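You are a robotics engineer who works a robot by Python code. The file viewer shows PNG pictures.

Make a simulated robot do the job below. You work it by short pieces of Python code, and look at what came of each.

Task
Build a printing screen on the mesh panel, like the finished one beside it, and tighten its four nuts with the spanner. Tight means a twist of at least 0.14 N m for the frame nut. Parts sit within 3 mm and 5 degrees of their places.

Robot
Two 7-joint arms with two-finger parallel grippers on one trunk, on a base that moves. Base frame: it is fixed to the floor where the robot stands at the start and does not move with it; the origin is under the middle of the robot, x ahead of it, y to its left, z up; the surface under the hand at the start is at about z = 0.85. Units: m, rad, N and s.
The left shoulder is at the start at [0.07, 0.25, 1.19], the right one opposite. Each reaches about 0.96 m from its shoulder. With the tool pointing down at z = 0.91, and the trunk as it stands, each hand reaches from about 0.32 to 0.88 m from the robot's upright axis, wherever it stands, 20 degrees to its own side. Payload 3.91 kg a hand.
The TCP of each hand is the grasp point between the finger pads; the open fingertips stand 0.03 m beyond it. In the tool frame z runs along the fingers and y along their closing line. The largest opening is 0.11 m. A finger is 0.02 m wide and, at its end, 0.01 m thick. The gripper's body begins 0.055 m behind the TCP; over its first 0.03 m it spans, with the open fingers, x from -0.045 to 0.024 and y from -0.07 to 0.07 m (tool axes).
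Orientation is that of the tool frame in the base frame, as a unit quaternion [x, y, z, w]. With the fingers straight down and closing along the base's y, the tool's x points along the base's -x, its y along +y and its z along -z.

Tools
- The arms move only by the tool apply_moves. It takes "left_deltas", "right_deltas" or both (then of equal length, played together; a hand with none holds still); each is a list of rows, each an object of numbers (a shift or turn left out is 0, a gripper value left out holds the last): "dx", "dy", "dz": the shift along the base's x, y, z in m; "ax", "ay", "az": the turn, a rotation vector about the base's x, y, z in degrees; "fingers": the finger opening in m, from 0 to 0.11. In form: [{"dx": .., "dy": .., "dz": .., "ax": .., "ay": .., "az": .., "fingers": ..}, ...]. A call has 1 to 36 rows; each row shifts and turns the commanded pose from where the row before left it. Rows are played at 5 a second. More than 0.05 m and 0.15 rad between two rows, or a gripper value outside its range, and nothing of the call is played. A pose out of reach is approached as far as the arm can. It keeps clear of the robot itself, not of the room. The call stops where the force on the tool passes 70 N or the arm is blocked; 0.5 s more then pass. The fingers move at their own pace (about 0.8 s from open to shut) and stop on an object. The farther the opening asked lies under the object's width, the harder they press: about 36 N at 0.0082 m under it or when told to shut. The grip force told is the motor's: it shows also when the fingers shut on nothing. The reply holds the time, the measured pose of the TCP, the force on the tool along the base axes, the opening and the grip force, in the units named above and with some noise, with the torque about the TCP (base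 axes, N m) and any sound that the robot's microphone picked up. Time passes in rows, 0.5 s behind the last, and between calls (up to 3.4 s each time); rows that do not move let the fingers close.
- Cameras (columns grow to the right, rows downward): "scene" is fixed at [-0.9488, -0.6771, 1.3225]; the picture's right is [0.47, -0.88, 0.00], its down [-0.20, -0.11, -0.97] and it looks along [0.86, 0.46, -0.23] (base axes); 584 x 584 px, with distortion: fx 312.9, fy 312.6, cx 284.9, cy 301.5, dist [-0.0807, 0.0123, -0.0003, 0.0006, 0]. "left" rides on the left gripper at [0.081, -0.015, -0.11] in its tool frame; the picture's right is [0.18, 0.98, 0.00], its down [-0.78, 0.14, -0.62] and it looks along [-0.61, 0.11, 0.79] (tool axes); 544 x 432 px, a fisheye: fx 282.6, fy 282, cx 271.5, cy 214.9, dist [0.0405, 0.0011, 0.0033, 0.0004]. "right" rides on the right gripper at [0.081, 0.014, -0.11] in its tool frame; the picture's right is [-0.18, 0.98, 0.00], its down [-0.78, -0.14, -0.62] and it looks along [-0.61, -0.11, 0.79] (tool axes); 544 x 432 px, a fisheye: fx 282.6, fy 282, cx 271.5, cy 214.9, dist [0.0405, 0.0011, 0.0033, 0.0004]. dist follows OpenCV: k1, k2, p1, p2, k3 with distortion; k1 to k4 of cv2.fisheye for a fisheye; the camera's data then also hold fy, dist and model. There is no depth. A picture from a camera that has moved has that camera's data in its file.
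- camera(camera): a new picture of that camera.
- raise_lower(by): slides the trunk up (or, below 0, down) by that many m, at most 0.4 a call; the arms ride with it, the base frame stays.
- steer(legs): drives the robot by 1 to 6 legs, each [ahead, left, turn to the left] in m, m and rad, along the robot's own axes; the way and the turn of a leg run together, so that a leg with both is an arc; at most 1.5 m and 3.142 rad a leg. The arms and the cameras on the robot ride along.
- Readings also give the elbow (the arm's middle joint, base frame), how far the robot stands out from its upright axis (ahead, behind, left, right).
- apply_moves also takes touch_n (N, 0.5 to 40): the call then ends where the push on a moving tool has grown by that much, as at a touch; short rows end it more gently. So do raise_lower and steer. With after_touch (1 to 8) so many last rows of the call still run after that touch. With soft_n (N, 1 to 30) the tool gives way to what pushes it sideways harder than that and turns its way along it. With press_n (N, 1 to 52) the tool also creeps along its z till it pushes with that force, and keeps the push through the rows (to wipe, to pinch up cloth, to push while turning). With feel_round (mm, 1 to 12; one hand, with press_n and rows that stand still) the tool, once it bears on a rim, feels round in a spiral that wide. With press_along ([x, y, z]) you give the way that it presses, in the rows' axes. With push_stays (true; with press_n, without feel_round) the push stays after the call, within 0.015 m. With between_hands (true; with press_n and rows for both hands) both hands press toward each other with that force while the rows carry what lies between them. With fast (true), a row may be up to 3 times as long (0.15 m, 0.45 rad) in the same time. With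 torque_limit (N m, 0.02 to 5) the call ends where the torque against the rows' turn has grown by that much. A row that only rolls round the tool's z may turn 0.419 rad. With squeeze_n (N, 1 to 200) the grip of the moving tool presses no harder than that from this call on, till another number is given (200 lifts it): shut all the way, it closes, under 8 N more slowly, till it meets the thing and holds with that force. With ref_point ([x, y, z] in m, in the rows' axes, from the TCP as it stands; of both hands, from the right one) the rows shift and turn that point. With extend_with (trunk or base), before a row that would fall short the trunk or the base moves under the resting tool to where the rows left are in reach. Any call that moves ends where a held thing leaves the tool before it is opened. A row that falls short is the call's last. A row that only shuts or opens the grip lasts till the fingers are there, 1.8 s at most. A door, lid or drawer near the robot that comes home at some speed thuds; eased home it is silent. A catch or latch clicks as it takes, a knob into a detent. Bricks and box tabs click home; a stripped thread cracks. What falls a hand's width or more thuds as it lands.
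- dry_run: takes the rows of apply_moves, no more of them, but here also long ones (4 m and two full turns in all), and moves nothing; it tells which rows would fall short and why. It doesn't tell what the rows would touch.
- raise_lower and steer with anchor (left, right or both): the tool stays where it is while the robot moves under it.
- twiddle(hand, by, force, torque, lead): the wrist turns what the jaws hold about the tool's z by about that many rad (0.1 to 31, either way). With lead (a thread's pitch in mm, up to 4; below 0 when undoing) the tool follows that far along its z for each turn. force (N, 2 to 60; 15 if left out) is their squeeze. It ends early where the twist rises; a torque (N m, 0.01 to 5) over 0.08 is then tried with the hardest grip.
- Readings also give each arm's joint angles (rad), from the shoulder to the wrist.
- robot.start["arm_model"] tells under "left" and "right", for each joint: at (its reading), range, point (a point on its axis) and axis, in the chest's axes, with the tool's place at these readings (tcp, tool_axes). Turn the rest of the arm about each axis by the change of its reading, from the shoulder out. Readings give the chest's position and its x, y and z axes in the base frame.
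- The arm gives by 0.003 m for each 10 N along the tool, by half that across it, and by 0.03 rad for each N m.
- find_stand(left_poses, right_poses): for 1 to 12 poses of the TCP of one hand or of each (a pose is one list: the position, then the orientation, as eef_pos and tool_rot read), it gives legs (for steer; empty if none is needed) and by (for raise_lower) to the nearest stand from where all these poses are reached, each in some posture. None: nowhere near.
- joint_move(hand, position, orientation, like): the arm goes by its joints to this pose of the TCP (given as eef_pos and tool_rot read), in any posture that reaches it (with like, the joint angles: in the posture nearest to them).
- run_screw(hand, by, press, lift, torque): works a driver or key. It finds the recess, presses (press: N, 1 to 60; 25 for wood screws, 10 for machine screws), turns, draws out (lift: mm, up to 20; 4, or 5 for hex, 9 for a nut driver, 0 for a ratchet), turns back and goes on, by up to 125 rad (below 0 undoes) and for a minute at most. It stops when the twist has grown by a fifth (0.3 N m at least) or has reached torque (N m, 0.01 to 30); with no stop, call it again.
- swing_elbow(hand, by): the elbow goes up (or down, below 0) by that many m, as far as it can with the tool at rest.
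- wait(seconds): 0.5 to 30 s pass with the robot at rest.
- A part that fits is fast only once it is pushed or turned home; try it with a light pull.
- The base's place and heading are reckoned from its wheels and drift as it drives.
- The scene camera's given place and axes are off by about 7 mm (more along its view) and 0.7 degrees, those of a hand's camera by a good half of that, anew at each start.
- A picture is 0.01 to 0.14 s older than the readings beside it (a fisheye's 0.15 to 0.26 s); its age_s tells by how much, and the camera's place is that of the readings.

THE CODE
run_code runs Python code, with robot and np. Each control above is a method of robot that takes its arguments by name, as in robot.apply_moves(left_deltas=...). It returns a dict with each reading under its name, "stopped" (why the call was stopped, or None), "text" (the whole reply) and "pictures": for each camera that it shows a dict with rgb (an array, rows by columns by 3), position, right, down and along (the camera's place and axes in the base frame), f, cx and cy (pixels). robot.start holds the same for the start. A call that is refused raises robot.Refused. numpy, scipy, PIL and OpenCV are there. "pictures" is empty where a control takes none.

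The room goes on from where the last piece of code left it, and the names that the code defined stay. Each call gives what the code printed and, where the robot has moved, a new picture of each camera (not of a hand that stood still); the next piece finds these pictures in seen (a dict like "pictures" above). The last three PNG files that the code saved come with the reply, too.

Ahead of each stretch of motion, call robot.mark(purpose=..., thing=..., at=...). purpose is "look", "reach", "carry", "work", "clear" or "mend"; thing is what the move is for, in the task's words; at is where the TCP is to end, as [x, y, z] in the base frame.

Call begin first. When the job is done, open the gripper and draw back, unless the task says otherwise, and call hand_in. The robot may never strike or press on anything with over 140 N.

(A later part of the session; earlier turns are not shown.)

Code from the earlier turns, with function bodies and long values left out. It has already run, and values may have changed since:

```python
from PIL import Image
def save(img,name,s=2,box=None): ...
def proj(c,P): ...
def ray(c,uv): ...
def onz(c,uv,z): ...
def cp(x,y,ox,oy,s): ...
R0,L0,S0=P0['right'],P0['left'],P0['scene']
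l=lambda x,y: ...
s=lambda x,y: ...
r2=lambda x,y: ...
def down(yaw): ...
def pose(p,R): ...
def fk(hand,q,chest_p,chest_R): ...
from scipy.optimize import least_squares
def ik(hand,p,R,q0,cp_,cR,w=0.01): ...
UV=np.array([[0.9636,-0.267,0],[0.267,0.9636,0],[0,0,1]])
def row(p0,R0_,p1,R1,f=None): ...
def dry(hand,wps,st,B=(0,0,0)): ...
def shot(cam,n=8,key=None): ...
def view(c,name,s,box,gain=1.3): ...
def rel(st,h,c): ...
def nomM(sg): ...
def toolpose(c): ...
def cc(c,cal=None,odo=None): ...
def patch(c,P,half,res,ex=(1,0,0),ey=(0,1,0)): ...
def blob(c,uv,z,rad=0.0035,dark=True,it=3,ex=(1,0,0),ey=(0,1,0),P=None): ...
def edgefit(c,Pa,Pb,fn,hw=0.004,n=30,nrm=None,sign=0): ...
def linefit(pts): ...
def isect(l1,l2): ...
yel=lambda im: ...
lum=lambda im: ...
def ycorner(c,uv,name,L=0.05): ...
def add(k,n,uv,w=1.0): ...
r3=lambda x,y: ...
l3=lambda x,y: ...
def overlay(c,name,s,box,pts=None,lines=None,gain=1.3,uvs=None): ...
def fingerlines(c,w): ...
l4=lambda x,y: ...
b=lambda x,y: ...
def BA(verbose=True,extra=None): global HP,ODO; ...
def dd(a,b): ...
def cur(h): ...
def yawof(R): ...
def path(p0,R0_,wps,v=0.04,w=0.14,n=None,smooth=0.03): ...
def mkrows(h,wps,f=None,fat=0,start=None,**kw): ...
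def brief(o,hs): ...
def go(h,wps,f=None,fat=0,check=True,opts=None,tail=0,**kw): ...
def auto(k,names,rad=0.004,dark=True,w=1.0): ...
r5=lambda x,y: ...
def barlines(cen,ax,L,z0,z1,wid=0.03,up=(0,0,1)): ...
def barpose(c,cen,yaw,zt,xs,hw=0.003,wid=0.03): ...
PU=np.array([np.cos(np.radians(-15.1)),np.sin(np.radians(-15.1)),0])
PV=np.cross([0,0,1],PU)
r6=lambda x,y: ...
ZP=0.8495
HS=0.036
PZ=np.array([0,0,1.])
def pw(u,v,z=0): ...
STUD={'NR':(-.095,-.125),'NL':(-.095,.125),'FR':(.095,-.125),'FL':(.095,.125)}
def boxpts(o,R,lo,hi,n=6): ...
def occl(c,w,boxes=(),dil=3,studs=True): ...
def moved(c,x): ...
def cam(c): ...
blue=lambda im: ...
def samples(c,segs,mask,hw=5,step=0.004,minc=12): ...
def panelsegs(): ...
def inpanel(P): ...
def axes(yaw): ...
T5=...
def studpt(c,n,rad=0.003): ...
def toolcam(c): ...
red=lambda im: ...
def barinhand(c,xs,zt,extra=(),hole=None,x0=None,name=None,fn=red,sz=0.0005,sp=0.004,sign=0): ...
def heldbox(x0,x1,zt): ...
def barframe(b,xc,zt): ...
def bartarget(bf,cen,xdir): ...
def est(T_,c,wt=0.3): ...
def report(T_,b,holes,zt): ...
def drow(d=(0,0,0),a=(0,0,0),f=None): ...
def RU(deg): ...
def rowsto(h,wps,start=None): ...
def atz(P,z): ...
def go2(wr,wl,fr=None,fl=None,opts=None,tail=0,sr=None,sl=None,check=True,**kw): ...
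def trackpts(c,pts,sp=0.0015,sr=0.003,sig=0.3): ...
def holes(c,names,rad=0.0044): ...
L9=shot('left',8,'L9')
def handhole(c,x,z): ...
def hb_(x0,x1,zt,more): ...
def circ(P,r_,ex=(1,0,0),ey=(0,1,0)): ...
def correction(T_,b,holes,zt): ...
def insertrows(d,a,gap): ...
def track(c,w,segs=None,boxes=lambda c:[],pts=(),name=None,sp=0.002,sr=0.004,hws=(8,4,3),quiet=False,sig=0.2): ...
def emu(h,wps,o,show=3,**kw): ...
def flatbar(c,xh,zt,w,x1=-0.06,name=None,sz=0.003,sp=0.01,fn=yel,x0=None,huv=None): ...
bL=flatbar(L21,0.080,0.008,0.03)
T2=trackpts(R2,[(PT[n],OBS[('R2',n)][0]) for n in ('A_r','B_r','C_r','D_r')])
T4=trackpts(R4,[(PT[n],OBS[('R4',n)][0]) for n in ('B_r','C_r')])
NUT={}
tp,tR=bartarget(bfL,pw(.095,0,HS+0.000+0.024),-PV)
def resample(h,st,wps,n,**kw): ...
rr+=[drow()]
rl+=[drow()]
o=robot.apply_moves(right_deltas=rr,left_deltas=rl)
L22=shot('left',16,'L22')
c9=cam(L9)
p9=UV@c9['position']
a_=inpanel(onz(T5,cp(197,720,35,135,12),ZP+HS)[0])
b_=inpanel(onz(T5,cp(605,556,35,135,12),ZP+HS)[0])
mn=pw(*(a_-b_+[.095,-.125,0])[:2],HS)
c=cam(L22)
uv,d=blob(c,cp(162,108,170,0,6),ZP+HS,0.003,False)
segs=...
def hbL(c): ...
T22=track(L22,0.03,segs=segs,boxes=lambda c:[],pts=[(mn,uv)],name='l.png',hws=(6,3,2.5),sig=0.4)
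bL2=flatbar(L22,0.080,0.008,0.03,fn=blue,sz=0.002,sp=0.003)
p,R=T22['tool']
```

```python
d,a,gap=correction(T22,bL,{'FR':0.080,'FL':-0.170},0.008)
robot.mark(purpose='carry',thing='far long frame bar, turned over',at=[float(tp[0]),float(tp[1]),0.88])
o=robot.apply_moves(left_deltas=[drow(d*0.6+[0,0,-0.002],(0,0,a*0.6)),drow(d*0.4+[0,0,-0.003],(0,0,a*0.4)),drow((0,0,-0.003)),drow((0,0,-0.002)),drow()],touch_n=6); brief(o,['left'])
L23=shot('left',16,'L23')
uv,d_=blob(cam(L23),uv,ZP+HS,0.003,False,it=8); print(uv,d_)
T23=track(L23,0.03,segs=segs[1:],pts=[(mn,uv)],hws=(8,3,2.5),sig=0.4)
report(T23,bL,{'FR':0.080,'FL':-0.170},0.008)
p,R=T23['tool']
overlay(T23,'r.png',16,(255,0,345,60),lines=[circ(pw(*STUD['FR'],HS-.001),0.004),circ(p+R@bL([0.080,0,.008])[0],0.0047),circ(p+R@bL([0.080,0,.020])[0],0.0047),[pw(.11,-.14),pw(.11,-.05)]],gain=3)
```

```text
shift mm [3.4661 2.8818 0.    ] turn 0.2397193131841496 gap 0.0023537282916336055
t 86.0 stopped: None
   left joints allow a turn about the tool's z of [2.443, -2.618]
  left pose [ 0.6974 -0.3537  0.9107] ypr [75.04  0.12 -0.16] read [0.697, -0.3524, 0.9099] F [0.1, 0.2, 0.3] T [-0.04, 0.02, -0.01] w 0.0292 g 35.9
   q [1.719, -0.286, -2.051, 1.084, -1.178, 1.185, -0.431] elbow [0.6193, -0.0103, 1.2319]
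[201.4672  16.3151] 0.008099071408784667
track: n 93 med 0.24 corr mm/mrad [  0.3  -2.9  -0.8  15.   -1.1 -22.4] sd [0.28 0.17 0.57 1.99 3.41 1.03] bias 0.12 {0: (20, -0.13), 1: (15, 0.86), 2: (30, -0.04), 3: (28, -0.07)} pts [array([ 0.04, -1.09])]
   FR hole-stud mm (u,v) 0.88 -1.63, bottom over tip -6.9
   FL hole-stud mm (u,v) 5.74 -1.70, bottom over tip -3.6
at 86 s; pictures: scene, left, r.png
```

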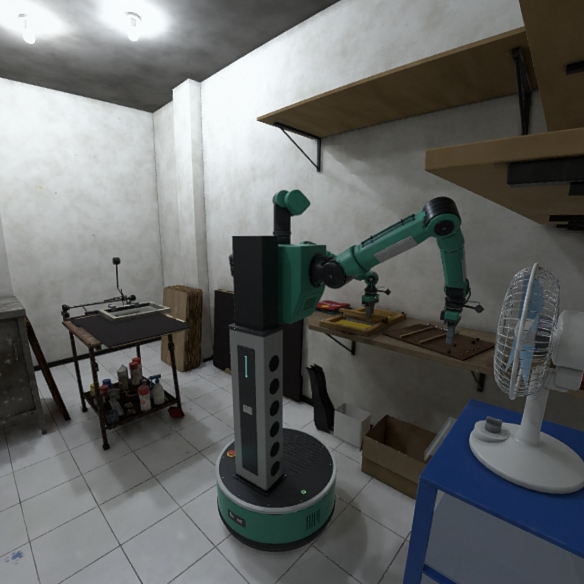

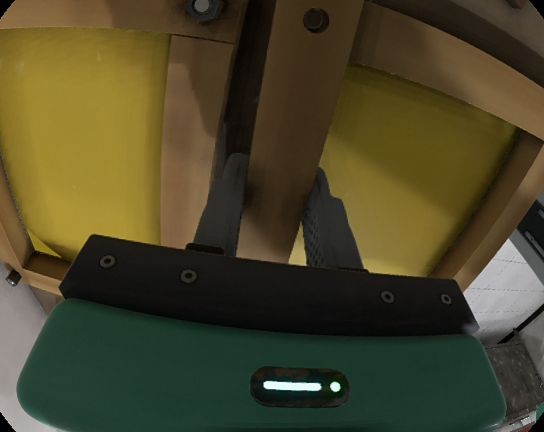

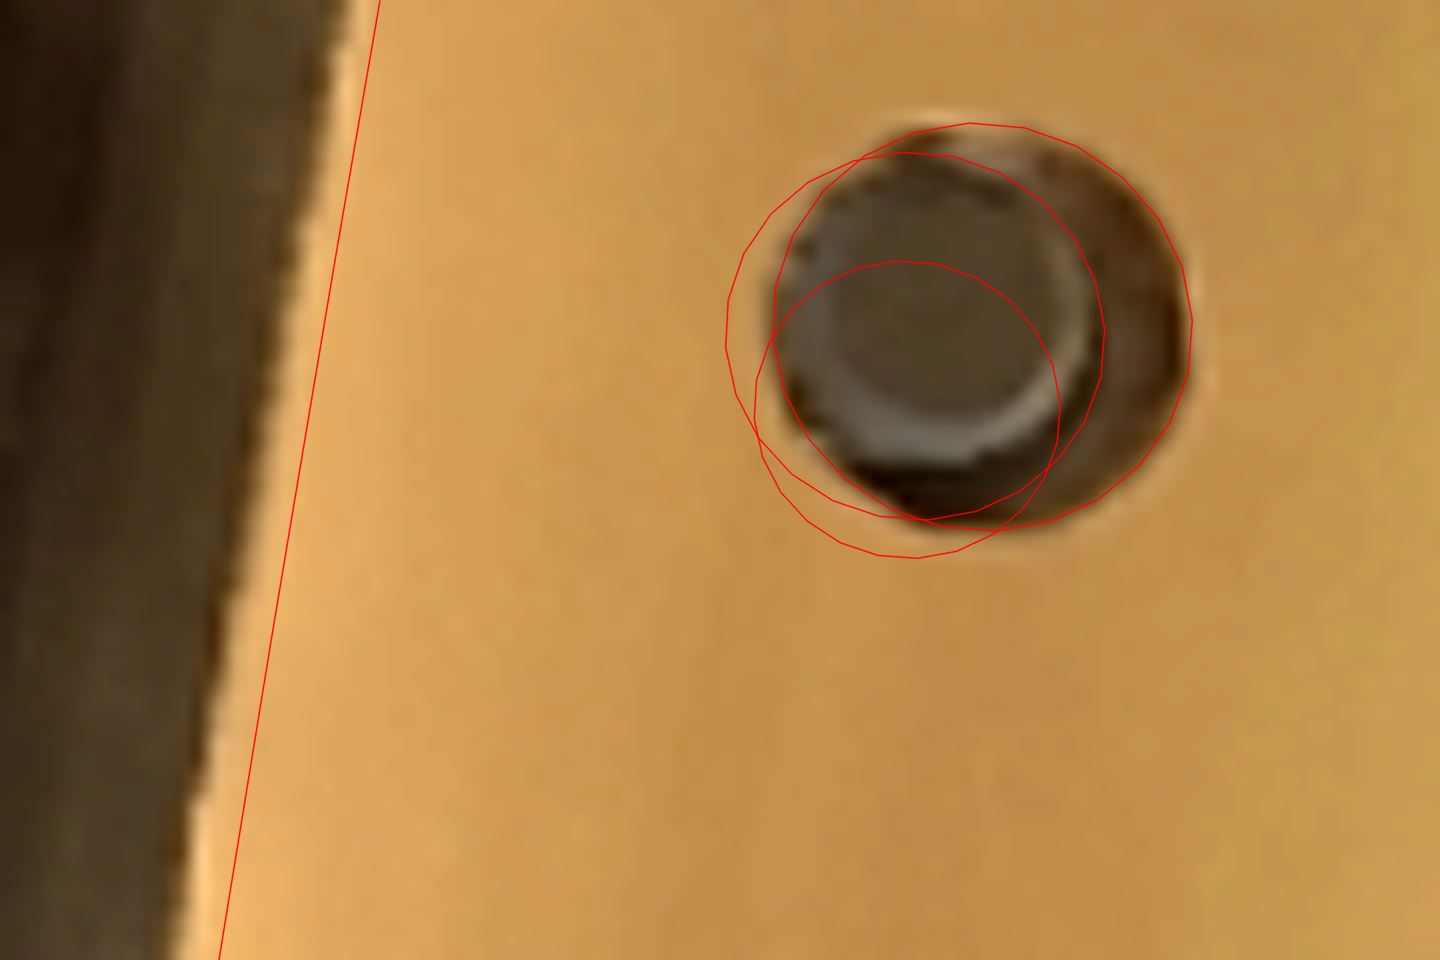

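```python
T23=track(L23,0.03,segs=segs[1:],pts=[(pw(*STUD['FR'],HS),cp(937,303,255,0,16))],hws=(6,3,2.5),sig=0.2)
report(T23,bL,{'FR':0.080,'FL':-0.170},0.008)
d,a,gap=correction(T23,bL,{'FR':0.080,'FL':-0.170},0.008)
```

```text
track: n 123 med 0.1 corr mm/mrad [-0.5  0.7 -1.9  5.4  0.7 -0.4] sd [0.1  0.1  0.49 1.54 2.62 0.72] bias 0.14 {0: (37, 0.05), 1: (29, 0.06), 2: (30, -0.06), 3: (27, -0.04)} pts [array([ 0.08, -0.35])]
   FR hole-stud mm (u,v) 0.89 1.39, bottom over tip -7.3
   FL hole-stud mm (u,v) 0.23 1.38, bottom over tip -6.4
shift mm [-1.0207 -1.1606  0.    ] turn -0.15140617225054978 gap -0.006824688313707639
at 86 s; pictures: none, as the robot has not moved
```

```python
robot.mark(purpose='carry',thing='far long frame bar, turned over',at=[float(tp[0]),float(tp[1]),0.88])
rows=[drow(d*0.9+[0,0,-0.0005],(0,0,a))]+[drow((0,0,-0.002))]*4+[drow((0,0,-0.003))]*6+[drow((0,0,-0.002))]*3
o=robot.apply_moves(left_deltas=rows,touch_n=6); brief(o,['left'])
```

```text
t 88.6 stopped: stopped in row 10 (left hand): the force on the tool changed by as much as was asked; the commanded pose now lies on the row's line, as far along as the tool got
   left joints allow a turn about the tool's z of [2.443, -3.491]
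   stopped in row 10 (left hand) the force on the tool changed by as much as was asked; the commanded pose now lies on the row's line, as far along as the tool got
  left pose [ 0.6965 -0.3538  0.8916] ypr [74.91  0.15 -0.06] read [0.6957, -0.3543, 0.8919] F [0.6, -1.2, 0.8] T [-0.02, 0.05, -0.02] w 0.0292 g 36.2
   q [1.681, -0.293, -2.061, 1.07, -1.203, 1.171, -0.433] elbow [0.6185, -0.0148, 1.2197]
at 89 s; pictures: scene, left
```

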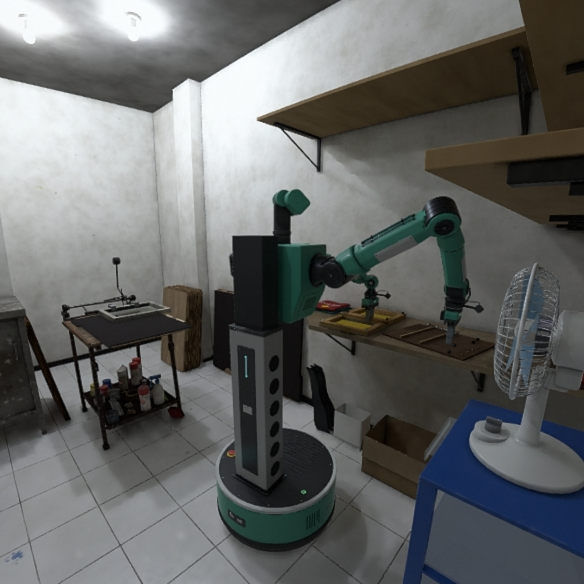

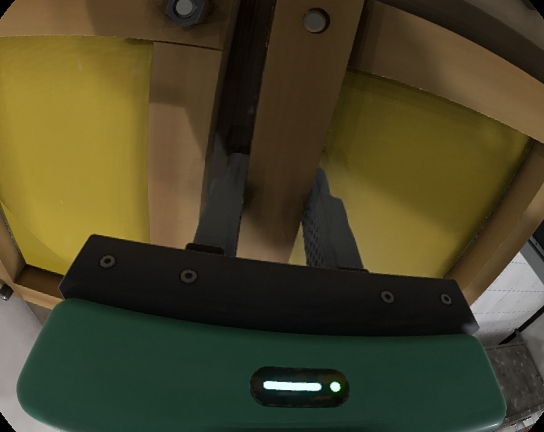

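```python
L24=shot('left',16,'L24')
T24=track(L24,0.03,segs=segs[1:],hws=(6,3,2.5))
report(T24,bL,{'FR':0.080,'FL':-0.170},0.008)
p,R=T24['tool']
overlay(T24,'r.png',12,(270,0,390,90),lines=[circ(pw(*STUD['FR'],HS),0.003),circ(p+R@bL([0.080,0,.008])[0],0.0047),[pw(.08,-.14,.024),pw(.08,-.11,.024),pw(.05,-.11,.024)]],gain=3)
ims=[robot.camera(camera='scene')['pictures']['scene']['rgb'].astype(float) for i in range(8)]
save(np.clip(np.mean(ims,0)*1.8,0,255).astype(np.uint8),'s.png',14,(315,295,410,345))
```

```text
track: n 97 med 0.06 corr mm/mrad [-0.9 -0.1 -0.6  3.3  2.3 -2. ] sd [1.21 0.33 0.57 2.11 3.13 1.02] bias 0.1 {0: (31, 0.01), 1: (24, 0.02), 2: (19, -0.07), 3: (23, -0.02)} pts []
   FR hole-stud mm (u,v) -0.54 0.04, bottom over tip -24.9
   FL hole-stud mm (u,v) -0.21 0.04, bottom over tip -24.3
at 89 s; pictures: r.png, s.png
```

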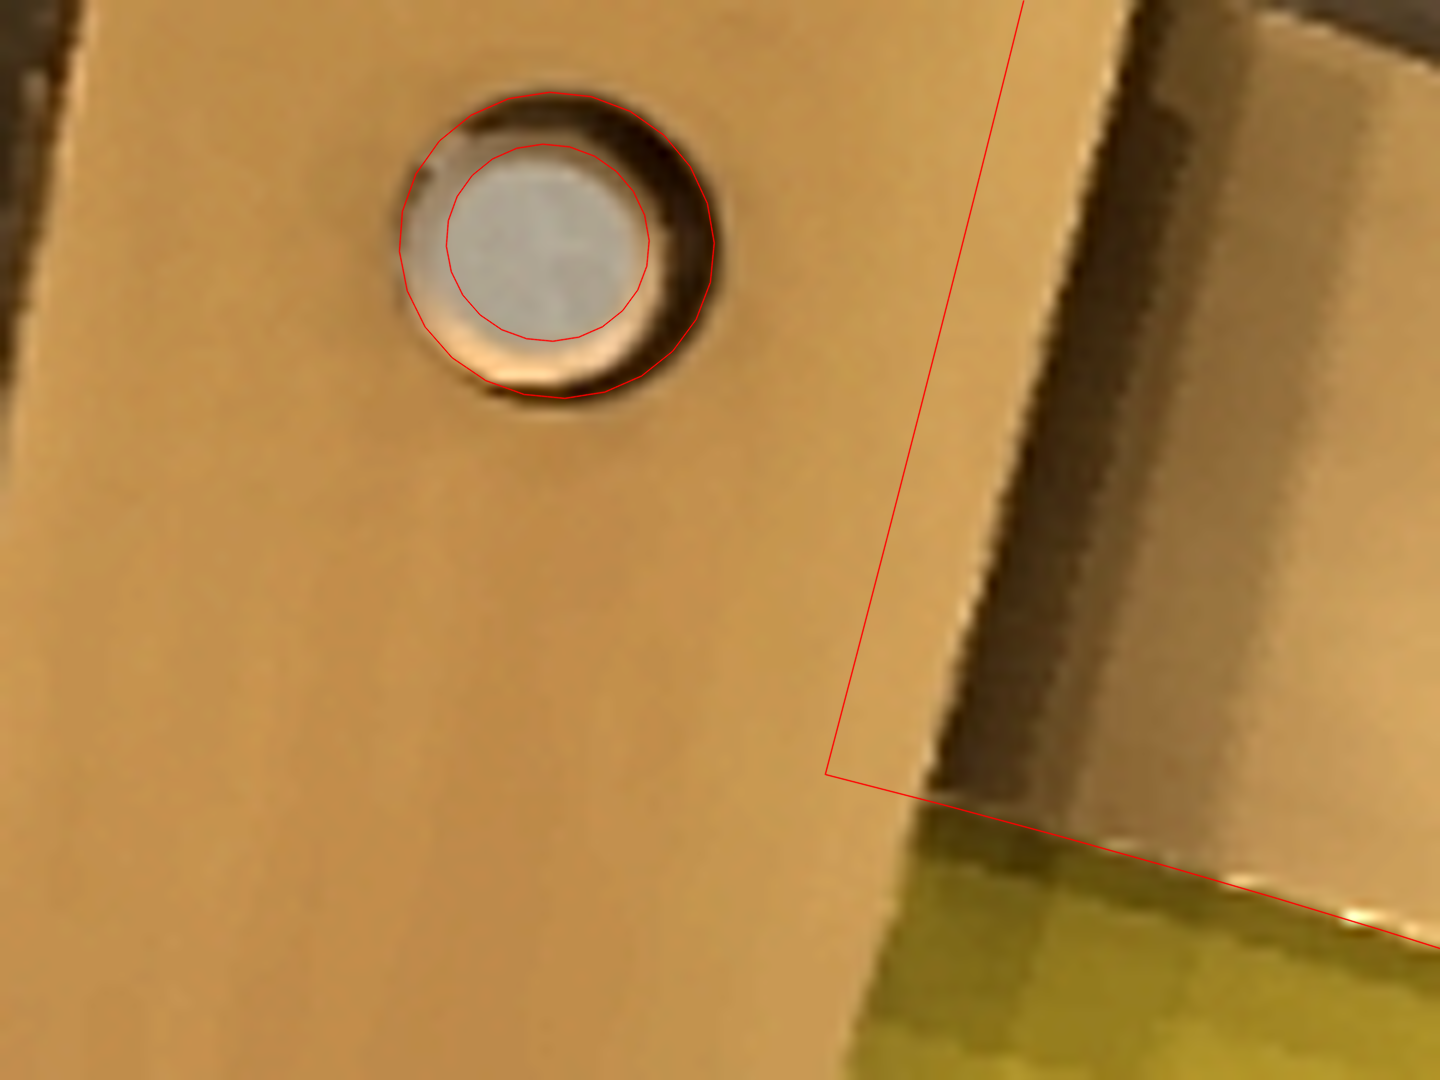

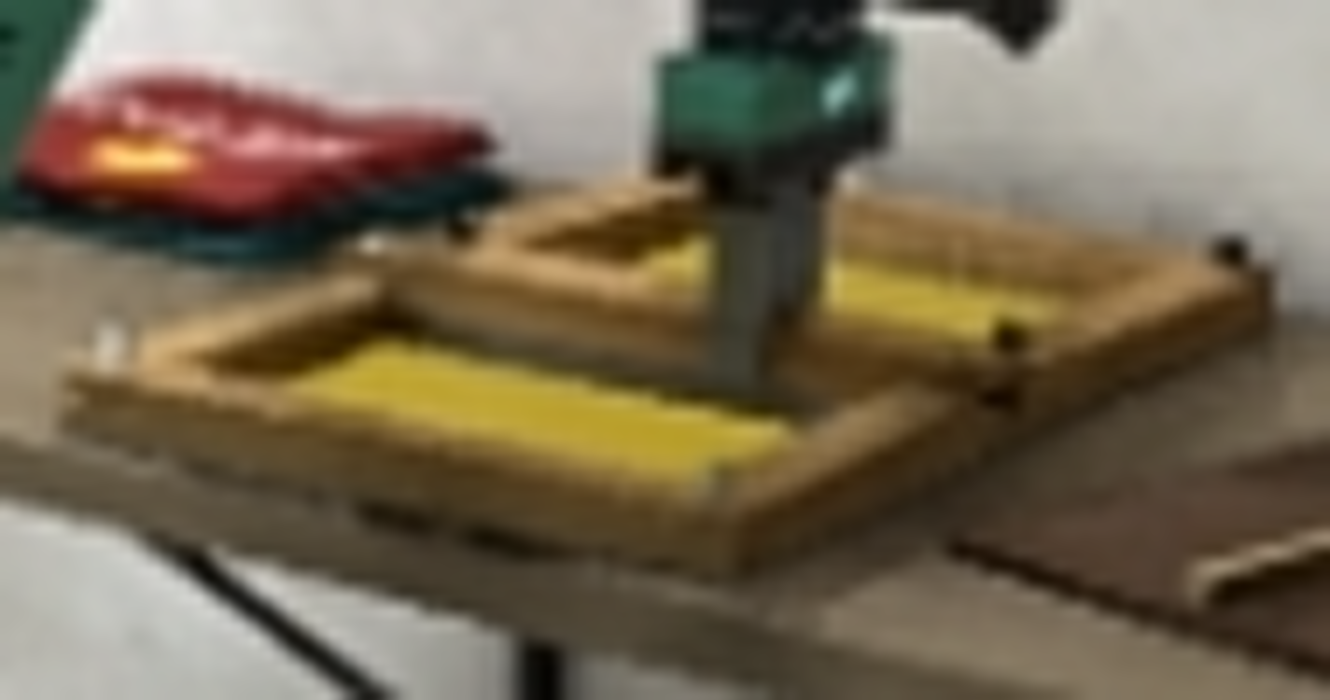

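```python
robot.mark(purpose='carry',thing='far long frame bar, turned over',at=[float(tp[0]),float(tp[1]),0.88])
o=robot.apply_moves(left_deltas=[drow(PU*0.0012)]+[drow((0,0,-0.002))]*8,touch_n=6); brief(o,['left'])
```

```text
t 89.9 stopped: stopped in row 4 (left hand): the force on the tool changed by as much as was asked; the commanded pose now lies on the row's line, as far along as the tool got
   left joints allow a turn about the tool's z of [2.443, -3.491]
   stopped in row 4 (left hand) the force on the tool changed by as much as was asked; the commanded pose now lies on the row's line, as far along as the tool got
  left pose [ 0.6955 -0.355   0.8915] ypr [74.86  0.26 -0.11] read [0.6961, -0.3548, 0.8919] F [0.0, 0.9, 0.4] T [-0.14, 0.05, 0.0] w 0.0292 g 35.8
   q [1.679, -0.295, -2.059, 1.065, -1.203, 1.173, -0.435] elbow [0.6178, -0.0135, 1.2201]
at 90 s; pictures: scene
```

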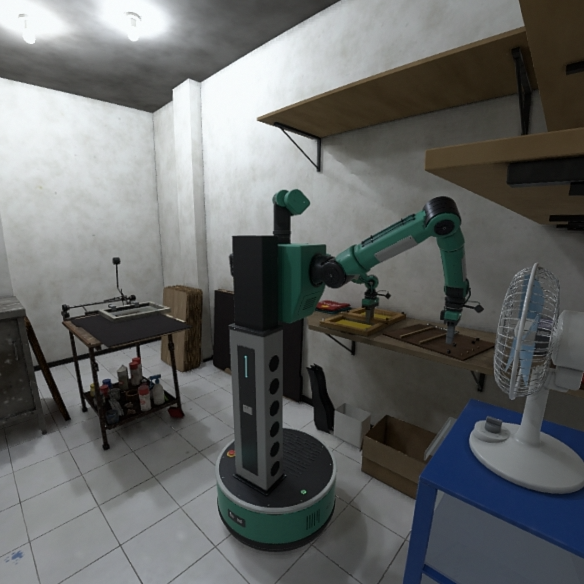

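```python
L25=shot('left',16,'L25')
T25=track(L25,0.03,segs=segs[1:],hws=(6,3,2.5))
report(T25,bL,{'FR':0.080,'FL':-0.170},0.008)
p,R=T25['tool']
overlay(T25,'r.png',12,(270,0,390,90),lines=[circ(pw(*STUD['FR'],HS),0.003),circ(p+R@bL([0.080,0,.008])[0],0.0047),[pw(.08,-.14,.024),pw(.08,-.11,.024),pw(.05,-.11,.024)]],gain=3)
_=flatbar(L25,0.080,0.008,0.03,fn=blue,sz=0.002,sp=0.03,huv=np.array([316.3,20.1]))
print(o['text'])
```

```text
track: n 99 med 0.06 corr mm/mrad [-0.   0.7 -0.8  4.6  1.5 -0.5] sd [1.21 0.34 0.56 2.09 3.13 1.02] bias 0.16 {0: (31, 0.02), 1: (24, 0.02), 2: (21, -0.08), 3: (23, -0.06)} pts []
   FR hole-stud mm (u,v) -0.46 -0.32, bottom over tip -25.2
   FL hole-stud mm (u,v) -0.31 -0.32, bottom over tip -24.5
flat bar mm/mrad [-0.56  0.05 -1.48  6.02 -0.39] bias 0.01 {0: (37, 0.18), 1: (29, 0.14)}
time: 89.9
left_eef_pos: [0.6961, -0.3548, 0.8919]
left_tool_rot: [-0.607, 0.794, 0.0, -0.002]
left_contact_force: [0.0, 0.9, 0.4]
left_torque: [-0.14, 0.05, 0.0]
left_width: 0.0292
left_grip_force: 35.8
left_joint angles: [1.679, -0.295, -2.059, 1.065, -1.203, 1.173, -0.435]
left_elbow: [0.6178, -0.0135, 1.2201]
right_eef_pos: [0.3898, -0.7437, 0.9356]
right_tool_rot: [-0.645, 0.764, 0.005, 0.003]
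right_contact_force: [-0.3, 0.1, -0.4]
right_torque: [0.01, 0.01, 0.0]
right_width: 0.0305
right_grip_force: 0.0
right_joint angles: [0.147, 2.121, -0.869, 1.955, 1.976, -0.791, -1.621]
right_elbow: [0.1304, -0.6657, 1.3847]
left joints allow a turn about the tool's z of: [2.443, -3.491]
trunk travel left (down, up): [-0.623, 0.317]
robot x, y, heading: [0.1626, -0.0692, -0.143]
stands out: [0.631, 0.29, 0.321, 0.746]
chest position: [0.1632, -0.0699, 1.1881]
chest axes: [[0.9898, -0.1422, -0.0029], [0.1422, 0.9898, 0.0027], [0.0025, -0.0031, 1.0]]
stopped in row 4 (left hand): the force on the tool changed by as much as was asked; the commanded pose now lies on the row's line, as far along as the tool got
at 90 s; pictures: r.png
```

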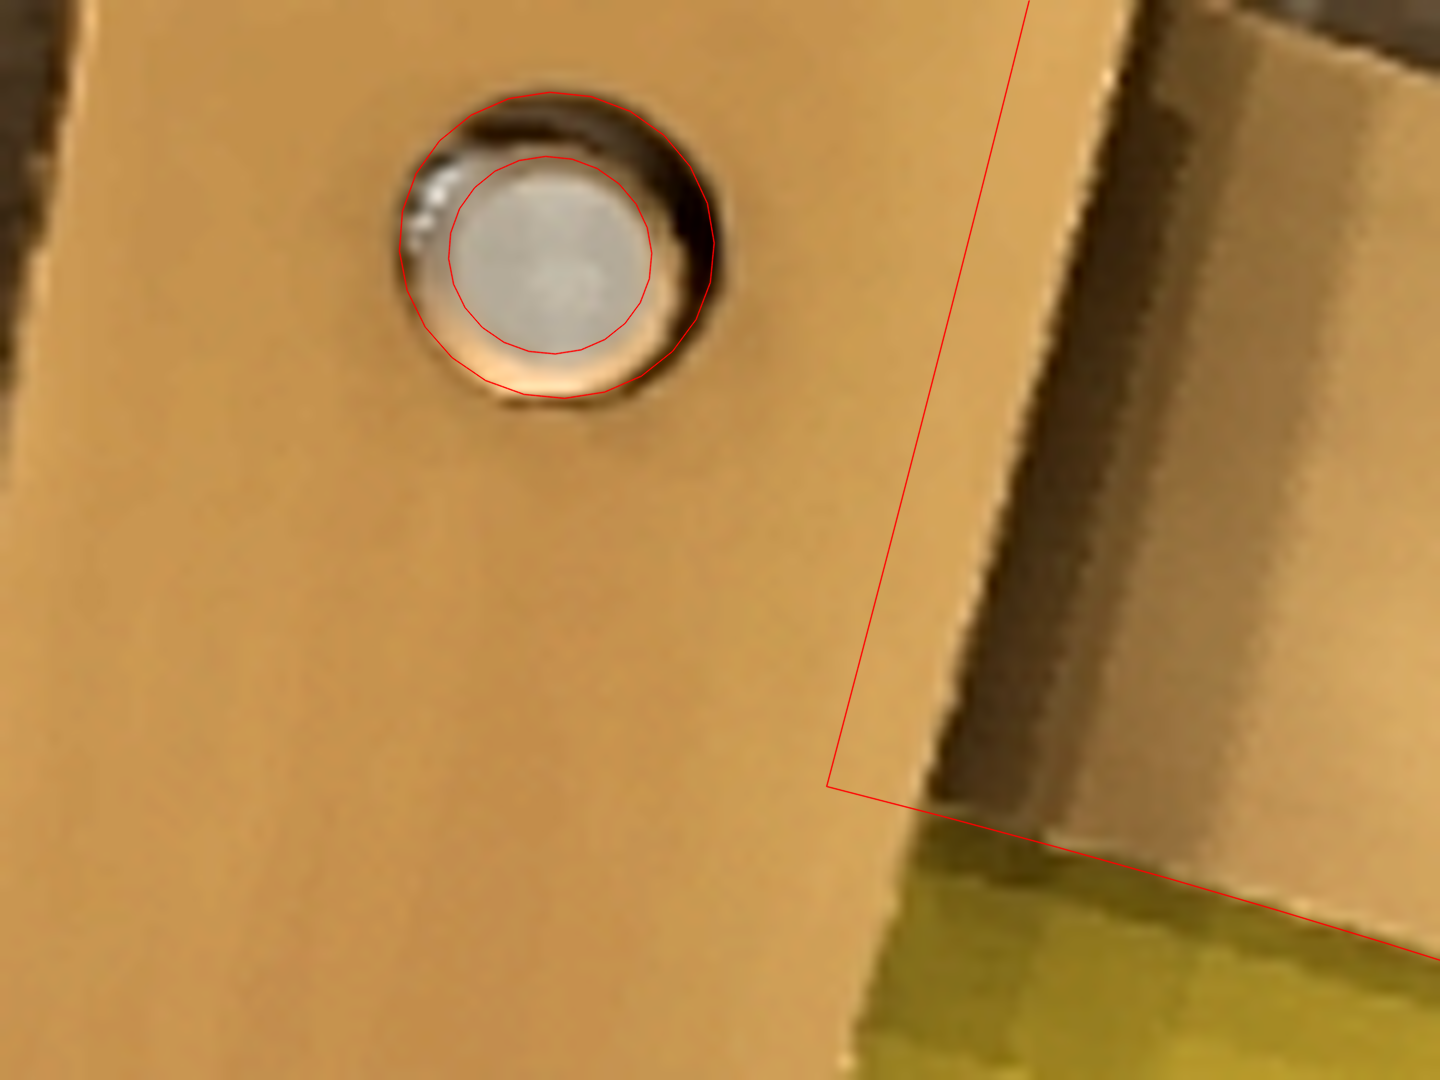

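```python
robot.mark(purpose='carry',thing='far long frame bar, turned over',at=[float(tp[0]),float(tp[1]),0.88])
o=robot.apply_moves(left_deltas=[drow(PU*0.0005+PV*0.0005+PZ*0.0015),drow(PU*0.0004+PV*0.0004),drow((0,0,-0.0015))]+[drow((0,0,-0.002))]*8,touch_n=6); brief(o,['left'])
```

```text
t 92.3 stopped: stopped in row 10 (left hand): the force on the tool changed by as much as was asked; the commanded pose now lies on the row's line, as far along as the tool got
   left joints allow a turn about the tool's z of [2.443, -3.491]
   stopped in row 10 (left hand) the force on the tool changed by as much as was asked; the commanded pose now lies on the row's line, as far along as the tool got
  left pose [ 0.7    -0.3541  0.883 ] ypr [74.93  0.18 -0.17] read [0.6994, -0.3547, 0.8824] F [-1.6, 0.5, 0.4] T [0.05, 0.01, 0.02] w 0.0292 g 35.6
   q [1.66, -0.291, -2.047, 1.051, -1.227, 1.185, -0.438] elbow [0.6219, -0.012, 1.2063]
at 92 s; pictures: scene, left
```

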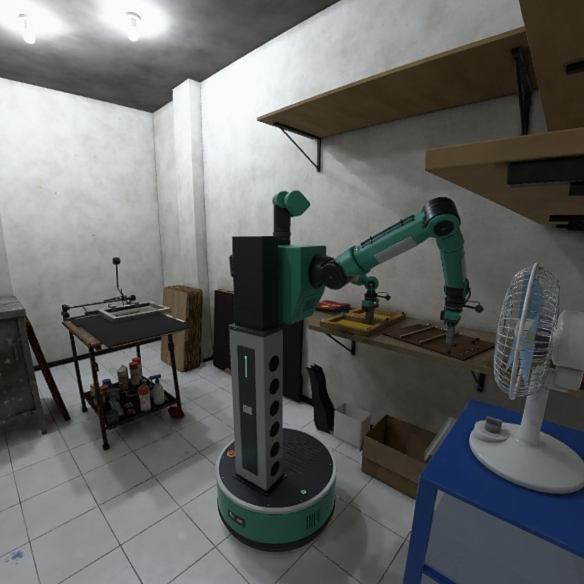

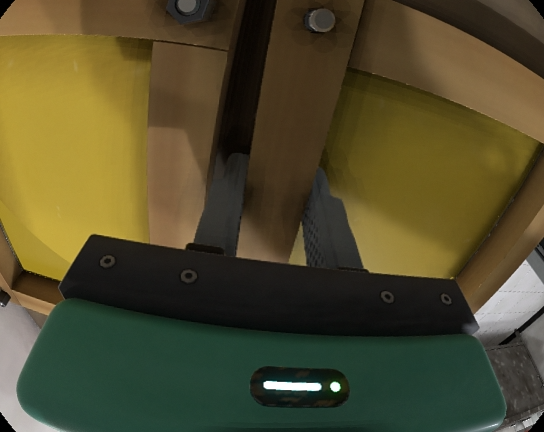

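```python
R26=shot('right',12,'R26')
def hexpts(P,ang,af=0.013):
    """ang: direction of a flat's normal (deg)"""
    return [np.array(P)+af/np.sqrt(3)*np.array([np.cos(np.radians(ang+30+60*k)),np.sin(np.radians(ang+30+60*k)),0]) for k in range(7)]
def nutfit(c,P,af=0.013,search=0.003):
    """top face of a nut at height P[2]: template match of grey ring with dark bore"""
    P=np.array(P,float); best=None
    im,A,Bq=patch(c,P,0.012,0.0002); g=im[...,2]-0.0*im[...,0]; rr=np.hypot(A,Bq)
    def tmpl(x):
        a=A-x[0]; b=Bq-x[1]; h=np.max([a*np.cos(x[2]+k*np.pi/3)+b*np.sin(x[2]+k*np.pi/3) for k in range(6)],0)
        r_=np.hypot(a,b); s_=0.00025
        inh=1/(1+np.exp((h-x[3]/2)/s_)); inb=1/(1+np.exp((r_-x[4]/2)/s_)); return inh,inb,h
    def f(x):
        inh,inb,h=tmpl(x); w=1/(1+np.exp((h-af/2-0.002)/0.0003))
        X=np.c_[(inh*(1-inb)).ravel(),inb.ravel(),(1-inh).ravel(),((1-inh)*A).ravel(),((1-inh)*Bq).ravel()]*w.reshape(-1,1); y=(g*w).ravel()
        co=np.linalg.lstsq(X,y,rcond=None)[0]; return np.r_[(X@co-y)/np.sqrt(((y-(y.sum()/w.sum())*w.ravel())**2).sum())*30,(x[3]-af)/0.0005,(x[4]-0.008)/0.0005]
    for dx in (-search/2,search/2):
      for dy in (-search/2,search/2):
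        for a0 in (0,0.5):
            s=least_squares(f,[dx,dy,a0,af,0.008],x_scale=[1e-3,1e-3,.1,1e-3,1e-3],max_nfev=30)
            if best is None or s.cost<best.cost: best=s
    x=best.x; return P+[x[0],x[1],0],np.degrees(x[2])%60,x[3],x[4],best.cost
ZN=0.8705
c=cam(R26); fits={}
for n in ('n1','n2','n3'):
    fits[n]=nutfit(c,atz(NUT[n],ZN)); print(n,fits[n],NUT[n])
f4=nutfit(T4,atz(NUT['n2'],ZN)); print('R4 n2',f4)
for n in ('n2','n3'): print('R2',n,nutfit(T2,atz(NUT[n],ZN)))
def prism(P,ang,h):
    a=hexpts(P,ang); b=hexpts(P-PZ*h,ang); return [a,b]+[[a[k],b[k]] for k in range(6)]
i1=overlay(T4,None,16,(60,12,110,62),lines=prism(f4[0],f4[1],0.013),gain=3)
i2=overlay(c,None,16,(248,130,298,180),lines=prism(fits['n1'][0],fits['n1'][1],0.013),gain=2)
Image.fromarray(np.hstack([i1,i2])).save('r.png')
```

```text
n1 (array([ 0.3892, -0.7451,  0.8705]), np.float64(16.008978164835227), np.float64(0.012609165577006974), np.float64(0.008347218122677722), np.float64(25.242662645050057)) [ 0.3891 -0.7452  0.8682]
n2 (array([ 0.4861, -0.7679,  0.8705]), np.float64(25.53061013095263), np.float64(0.013312598010300216), np.float64(0.008085730564051522), np.float64(76.31044509249918)) [ 0.4854 -0.7673  0.8712]
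n3 (array([ 0.562 , -0.8466,  0.8705]), np.float64(56.98170757585236), np.float64(0.013692453309375099), np.float64(0.007793501375905439), np.float64(63.48921996798489)) [ 0.559  -0.8447  0.8719]
R4 n2 (array([ 0.4861, -0.7675,  0.8705]), np.float64(23.834099277003748), np.float64(0.013118475473538005), np.float64(0.008253440330240556), np.float64(19.296547645076654))
R2 n2 (array([ 0.4859, -0.7676,  0.8705]), np.float64(26.618563205399287), np.float64(0.013343884048500912), np.float64(0.008194682860924), np.float64(36.695497030012866))
R2 n3 (array([ 0.5611, -0.8459,  0.8705]), np.float64(56.24323839584887), np.float64(0.013692802918316068), np.float64(0.007787988847175848), np.float64(128.52836925817638))
at 92 s; pictures: r.png
```

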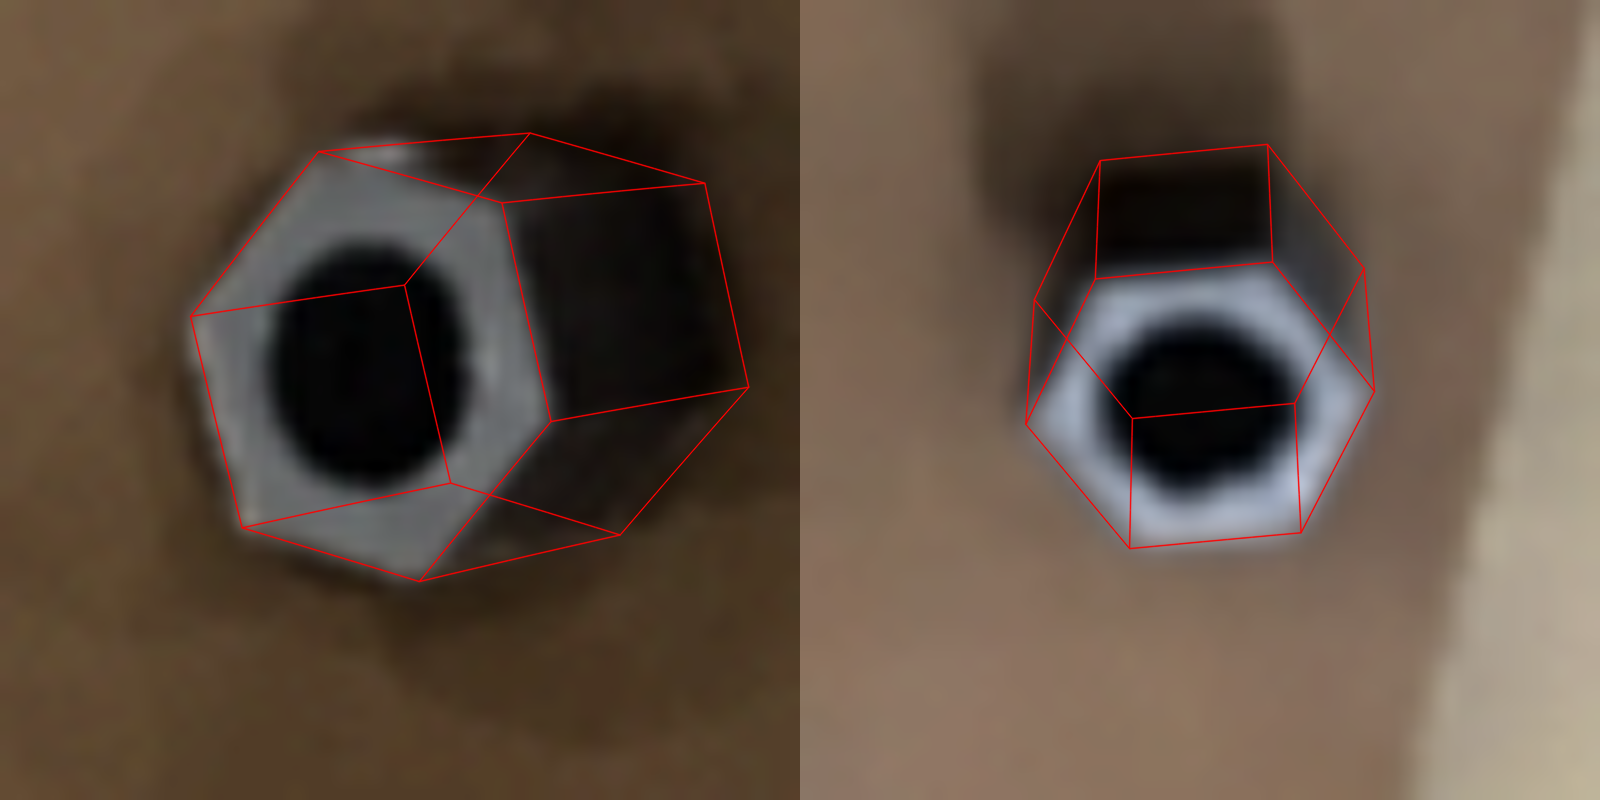

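```python
KN={'n1':atz(NUT['n1'],ZN)+[0.0002,0,0],'n2':np.array([0.4860,-0.7675,ZN]),'n3':np.array([0.5611,-0.8459,ZN])}
T26=trackpts(R26,[(KN[n],proj(c,fits[n][0])[0]) for n in KN],sig=0.5); print(T26['tool'][0])
for n in KN: KN[n]=onz(T26,proj(c,fits[n][0]),ZN)[0]
pl,Rl=cur('left')
robot.mark(purpose='clear',thing='far long frame bar',at=[float(a) for a in atz(pw(-.03,.42),1.03)])
o=robot.apply_moves(left_deltas=[drow(f=0.038)])
gN=atz(KN['n1'],ZN-0.009+0.0297)
robot.mark(purpose='reach',thing='first frame nut',at=[float(a) for a in gN])
o=go2([(gN+[0,0,0.02],down(106)),(gN,down(106))],[(atz(pl,0.97),Rl),(atz(pw(-.03,.42),1.03),down(75))],fr=0.024,sr=est(T26,R26),v=0.04,smooth=0.01,tail=1)
```

```text
corr [ 0.3  0.4 -0.8  0.5  0.3  0.7] res [-0.1 -0.2 -0.   0.3  0.2 -0.1]
[ 0.3884 -0.7439  0.9366]
t 97.6 stopped: None
   left joints allow a turn about the tool's z of [2.269, -3.665]
   right joints allow a turn about the tool's z of [5.76, -1.047]
  right pose [ 0.3892 -0.7453  0.8914] ypr [105.96  -0.16  -0.13] read [0.3902, -0.7446, 0.8903] F [0.2, -0.5, 0.2] T [0.02, 0.02, 0.02] w 0.0243 g 0.1
   q [0.155, 2.004, -0.902, 1.923, 1.826, -0.77, -1.984] elbow [0.1291, -0.6892, 1.3439]
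  left pose [0.6943 0.1275 1.0307] ypr [74.92  0.11 -0.02] read [0.6942, 0.1261, 1.0294] F [0.1, 0.0, 0.4] T [0.0, 0.01, 0.02] w 0.0384 g 0.0
   q [2.145, 0.923, -2.189, 2.065, -1.333, 1.293, -0.691] elbow [0.5277, 0.4476, 1.3179]
at 98 s; pictures: scene, right, left
```

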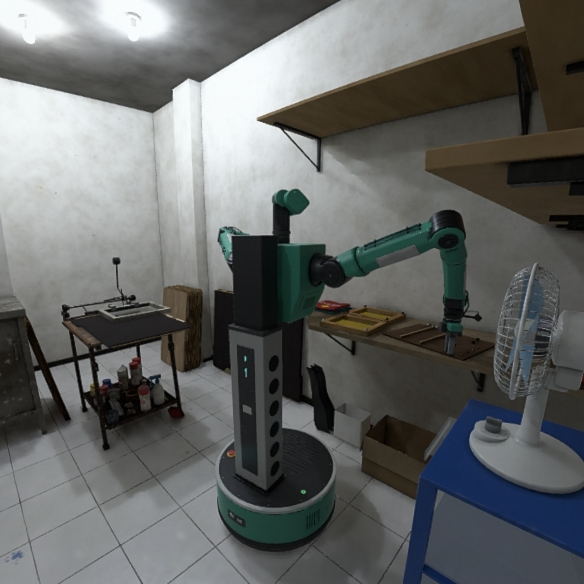

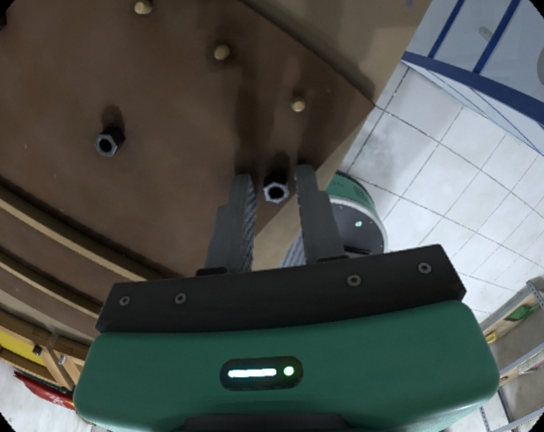

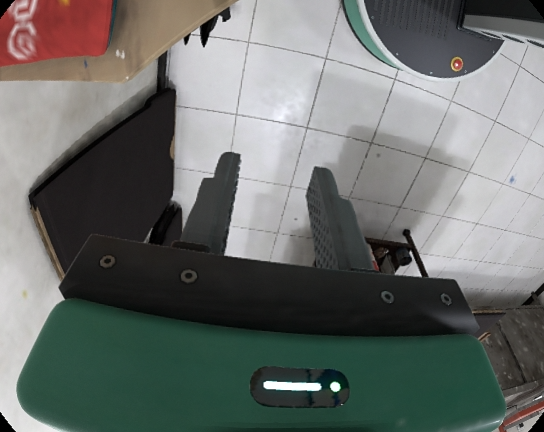

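```python
R27=shot('right',12,'R27'); c=cam(R27)
f1=nutfit(c,KN['n1']); f2=nutfit(c,KN['n2']); print(f1,f2)
T27=trackpts(R27,[(KN['n1'],proj(c,f1[0])[0]),(KN['n2'],proj(c,f2[0])[0])],sig=0.2); p,R=T27['tool']
print(p,'nut in tool',R.T@(KN['n1']-p))
overlay(T27,'r.png',10,(220,145,330,255),lines=prism(KN['n1'],f1[1],0.012)+fingerlines(dict(R27),0.0243) if False else prism(KN['n1'],f1[1],0.012)+[[p+R@np.array([x,sg*0.01215,z]) for x,z in ((0.0094,-0.03),(0.0094,0.0297),(-0.0094,0.0297),(-0.0094,-0.03))] for sg in (1,-1)],gain=2)
```

```text
(array([ 0.3891, -0.7452,  0.8705]), np.float64(15.631941361686348), np.float64(0.012578586090407254), np.float64(0.008413299225478982), np.float64(41.675830934330115)) (array([ 0.4853, -0.7677,  0.8705]), np.float64(25.94162146744505), np.float64(0.013139700703166944), np.float64(0.008191925306659326), np.float64(46.23362078527277))
corr [ 0.2 -0.2  0.5  0.   0.2 -0.6] res [ 0.  0. -0. -0.]
[ 0.3894 -0.7455  0.8919] nut in tool [-0.0005  0.      0.0214]
at 98 s; pictures: r.png
```

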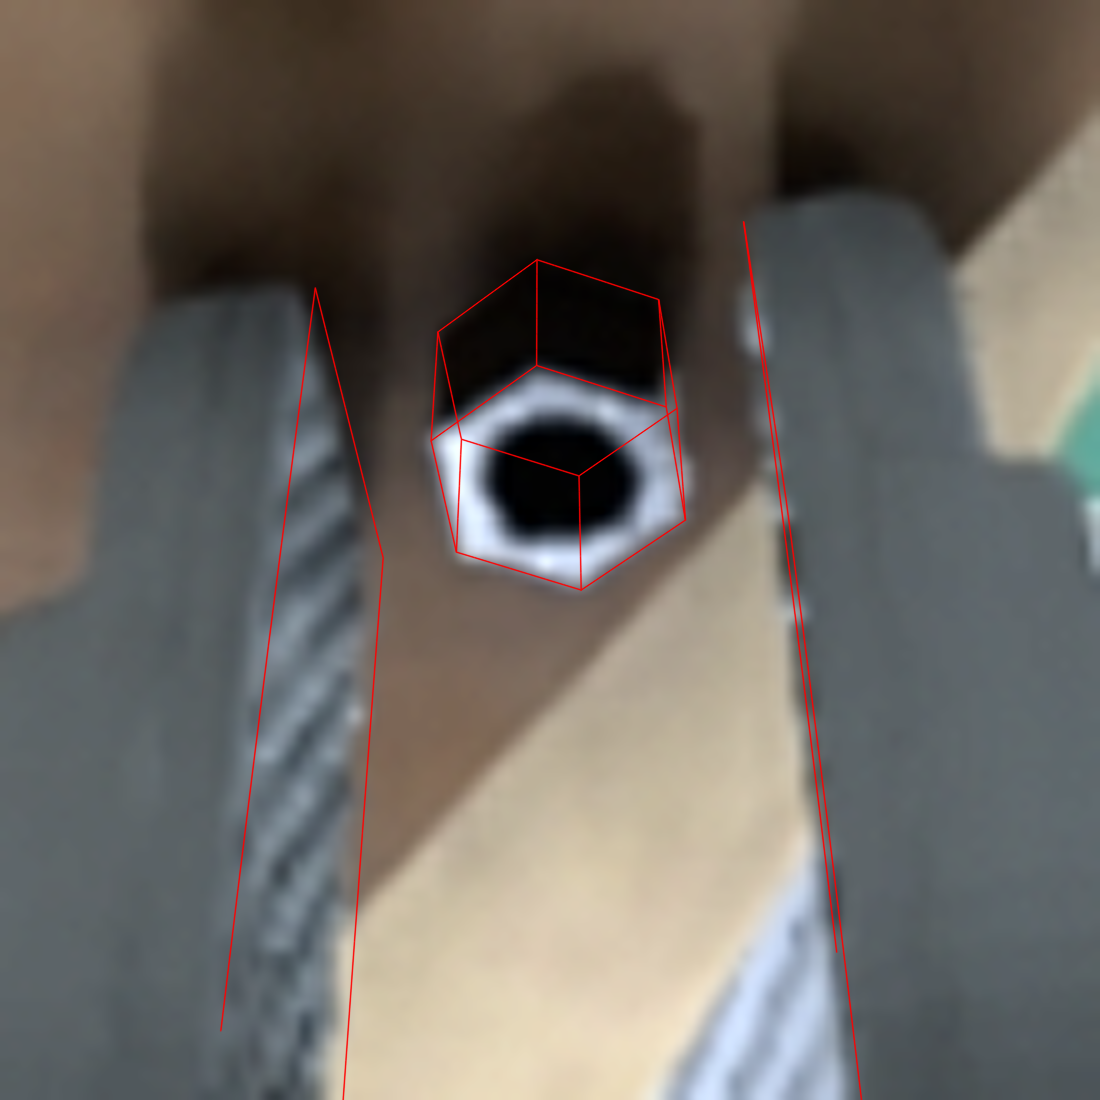

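```python
robot.mark(purpose='reach',thing='first frame nut',at=[float(a) for a in gN])
o=robot.apply_moves(right_deltas=[drow(f=0.0)]); brief(o,['right'])
KN['n4']=np.array([0.609,-0.864,ZN])
W=[(atz(KN['n1'],0.95),down(106))]
for s_,n,y1,y2 in (('NR','n2',106,56),('NL','n3',75,87),('FL','n4',87,75),('FR',None,75,75)):
    W+=[(atz(pw(*STUD[s_]),0.95),down(y1)),(atz(pw(*STUD[s_]),0.905),down(y1)),(atz(pw(*STUD[s_]),0.95),down(y1))]
    if n: W+=[(atz(KN[n],0.95),down(y2)),(atz(KN[n],0.89),down(y2)),(atz(KN[n],0.95),down(y2))]
print(robot.dry_run(right_deltas=rowsto('right',W[:14]))['text'])
emu('right',W[:3],o,v=0.03)
```

```text
t 98.1 stopped: None
   left_mean force [-0.1, -0.01, 0.24]
   right_mean force [-0.08, -0.27, -0.15]
   right joints allow a turn about the tool's z of [5.76, -1.047]
  right pose [ 0.3908 -0.7452  0.8908] ypr [105.96  -0.09  -0.21] read [0.3901, -0.7447, 0.8909] F [-0.4, 0.3, 0.1] T [-0.02, 0.01, 0.02] w 0.012 g 35.8
   q [0.154, 2.002, -0.901, 1.92, 1.827, -0.771, -1.986] elbow [0.1281, -0.6899, 1.3421]
every row is in reach
0 [ 0.16  2.01 -0.89  1.92  1.85 -0.8  -2.  ] 0.0 elbow [ 0.31 -0.63  1.35] wrist [ 0.57 -0.61  1.09]
3 [ 0.19  2.1  -0.83  2.03  1.89 -0.85 -1.94] 0.0 elbow [ 0.29 -0.61  1.38] wrist [ 0.57 -0.58  1.14]
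6 [ 0.09  2.09 -0.64  2.2   1.75 -0.86 -1.62] 0.0 elbow [ 0.32 -0.61  1.38] wrist [ 0.57 -0.49  1.14]
9 [-0.13  2.01 -0.31  2.34  1.61 -0.96 -1.28] 0.001 elbow [ 0.36 -0.62  1.35] wrist [ 0.57 -0.4   1.14]
12 [-0.53  2.15  0.13  2.41  1.58 -0.9  -0.96] 0.001 elbow [ 0.44 -0.57  1.37] wrist [ 0.58 -0.32  1.14]
15 [-0.78  2.37  0.38  2.42  1.55 -0.8  -0.67] 0.0 elbow [ 0.52 -0.5   1.39] wrist [ 0.58 -0.24  1.13]
[-0.89  2.4   0.39  2.4   1.43 -0.76 -0.57] elbow [ 0.55 -0.49  1.36]
at 98 s; pictures: scene, right
```

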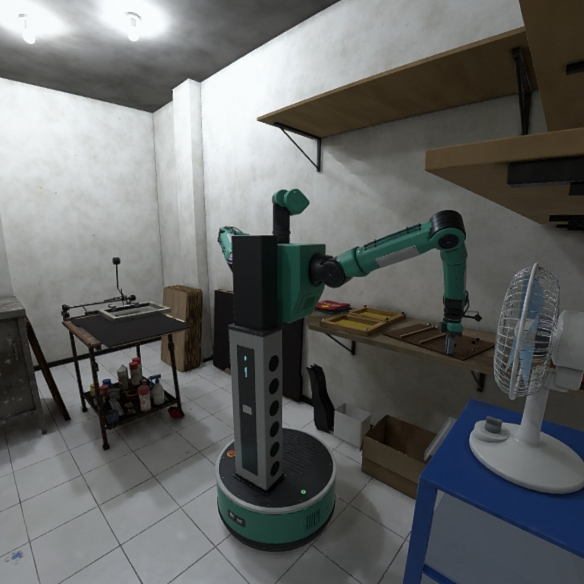

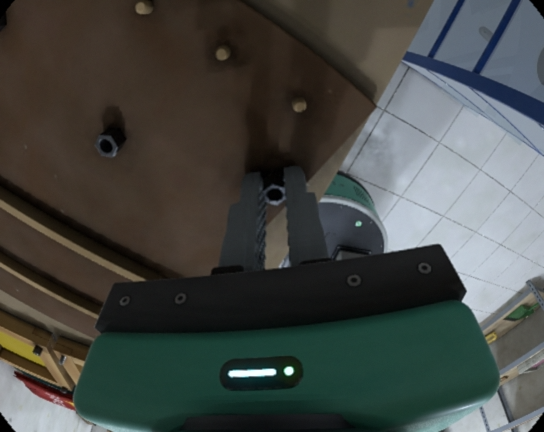

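```python
R28=shot('right',8,'R28')
p,R=cur('right'); tN=pw(*STUD['NR'],HS+0.018+0.0334)
robot.mark(purpose='carry',thing='first frame nut',at=[float(tN[0]),float(tN[1]),0.917])
o=go('right',[(atz(p,0.95),R),(atz(tN,0.95)-PV*0.03,down(100)),(tN,down(100))],v=0.03,smooth=0.02,tail=1)
```

```text
t 102.6 stopped: None
   right joints allow a turn about the tool's z of [3.491, -2.443]
  right pose [ 0.4925 -0.3819  0.9373] ypr [99.83  0.05  0.18] read [0.4905, -0.3812, 0.9351] F [0.0, 0.5, 0.2] T [-0.01, -0.01, 0.05] w 0.012 g 35.9
   q [-0.798, 2.363, 0.408, 2.431, 1.534, -0.822, -0.538] elbow [0.3733, -0.6305, 1.379]
at 103 s; pictures: scene, right
```

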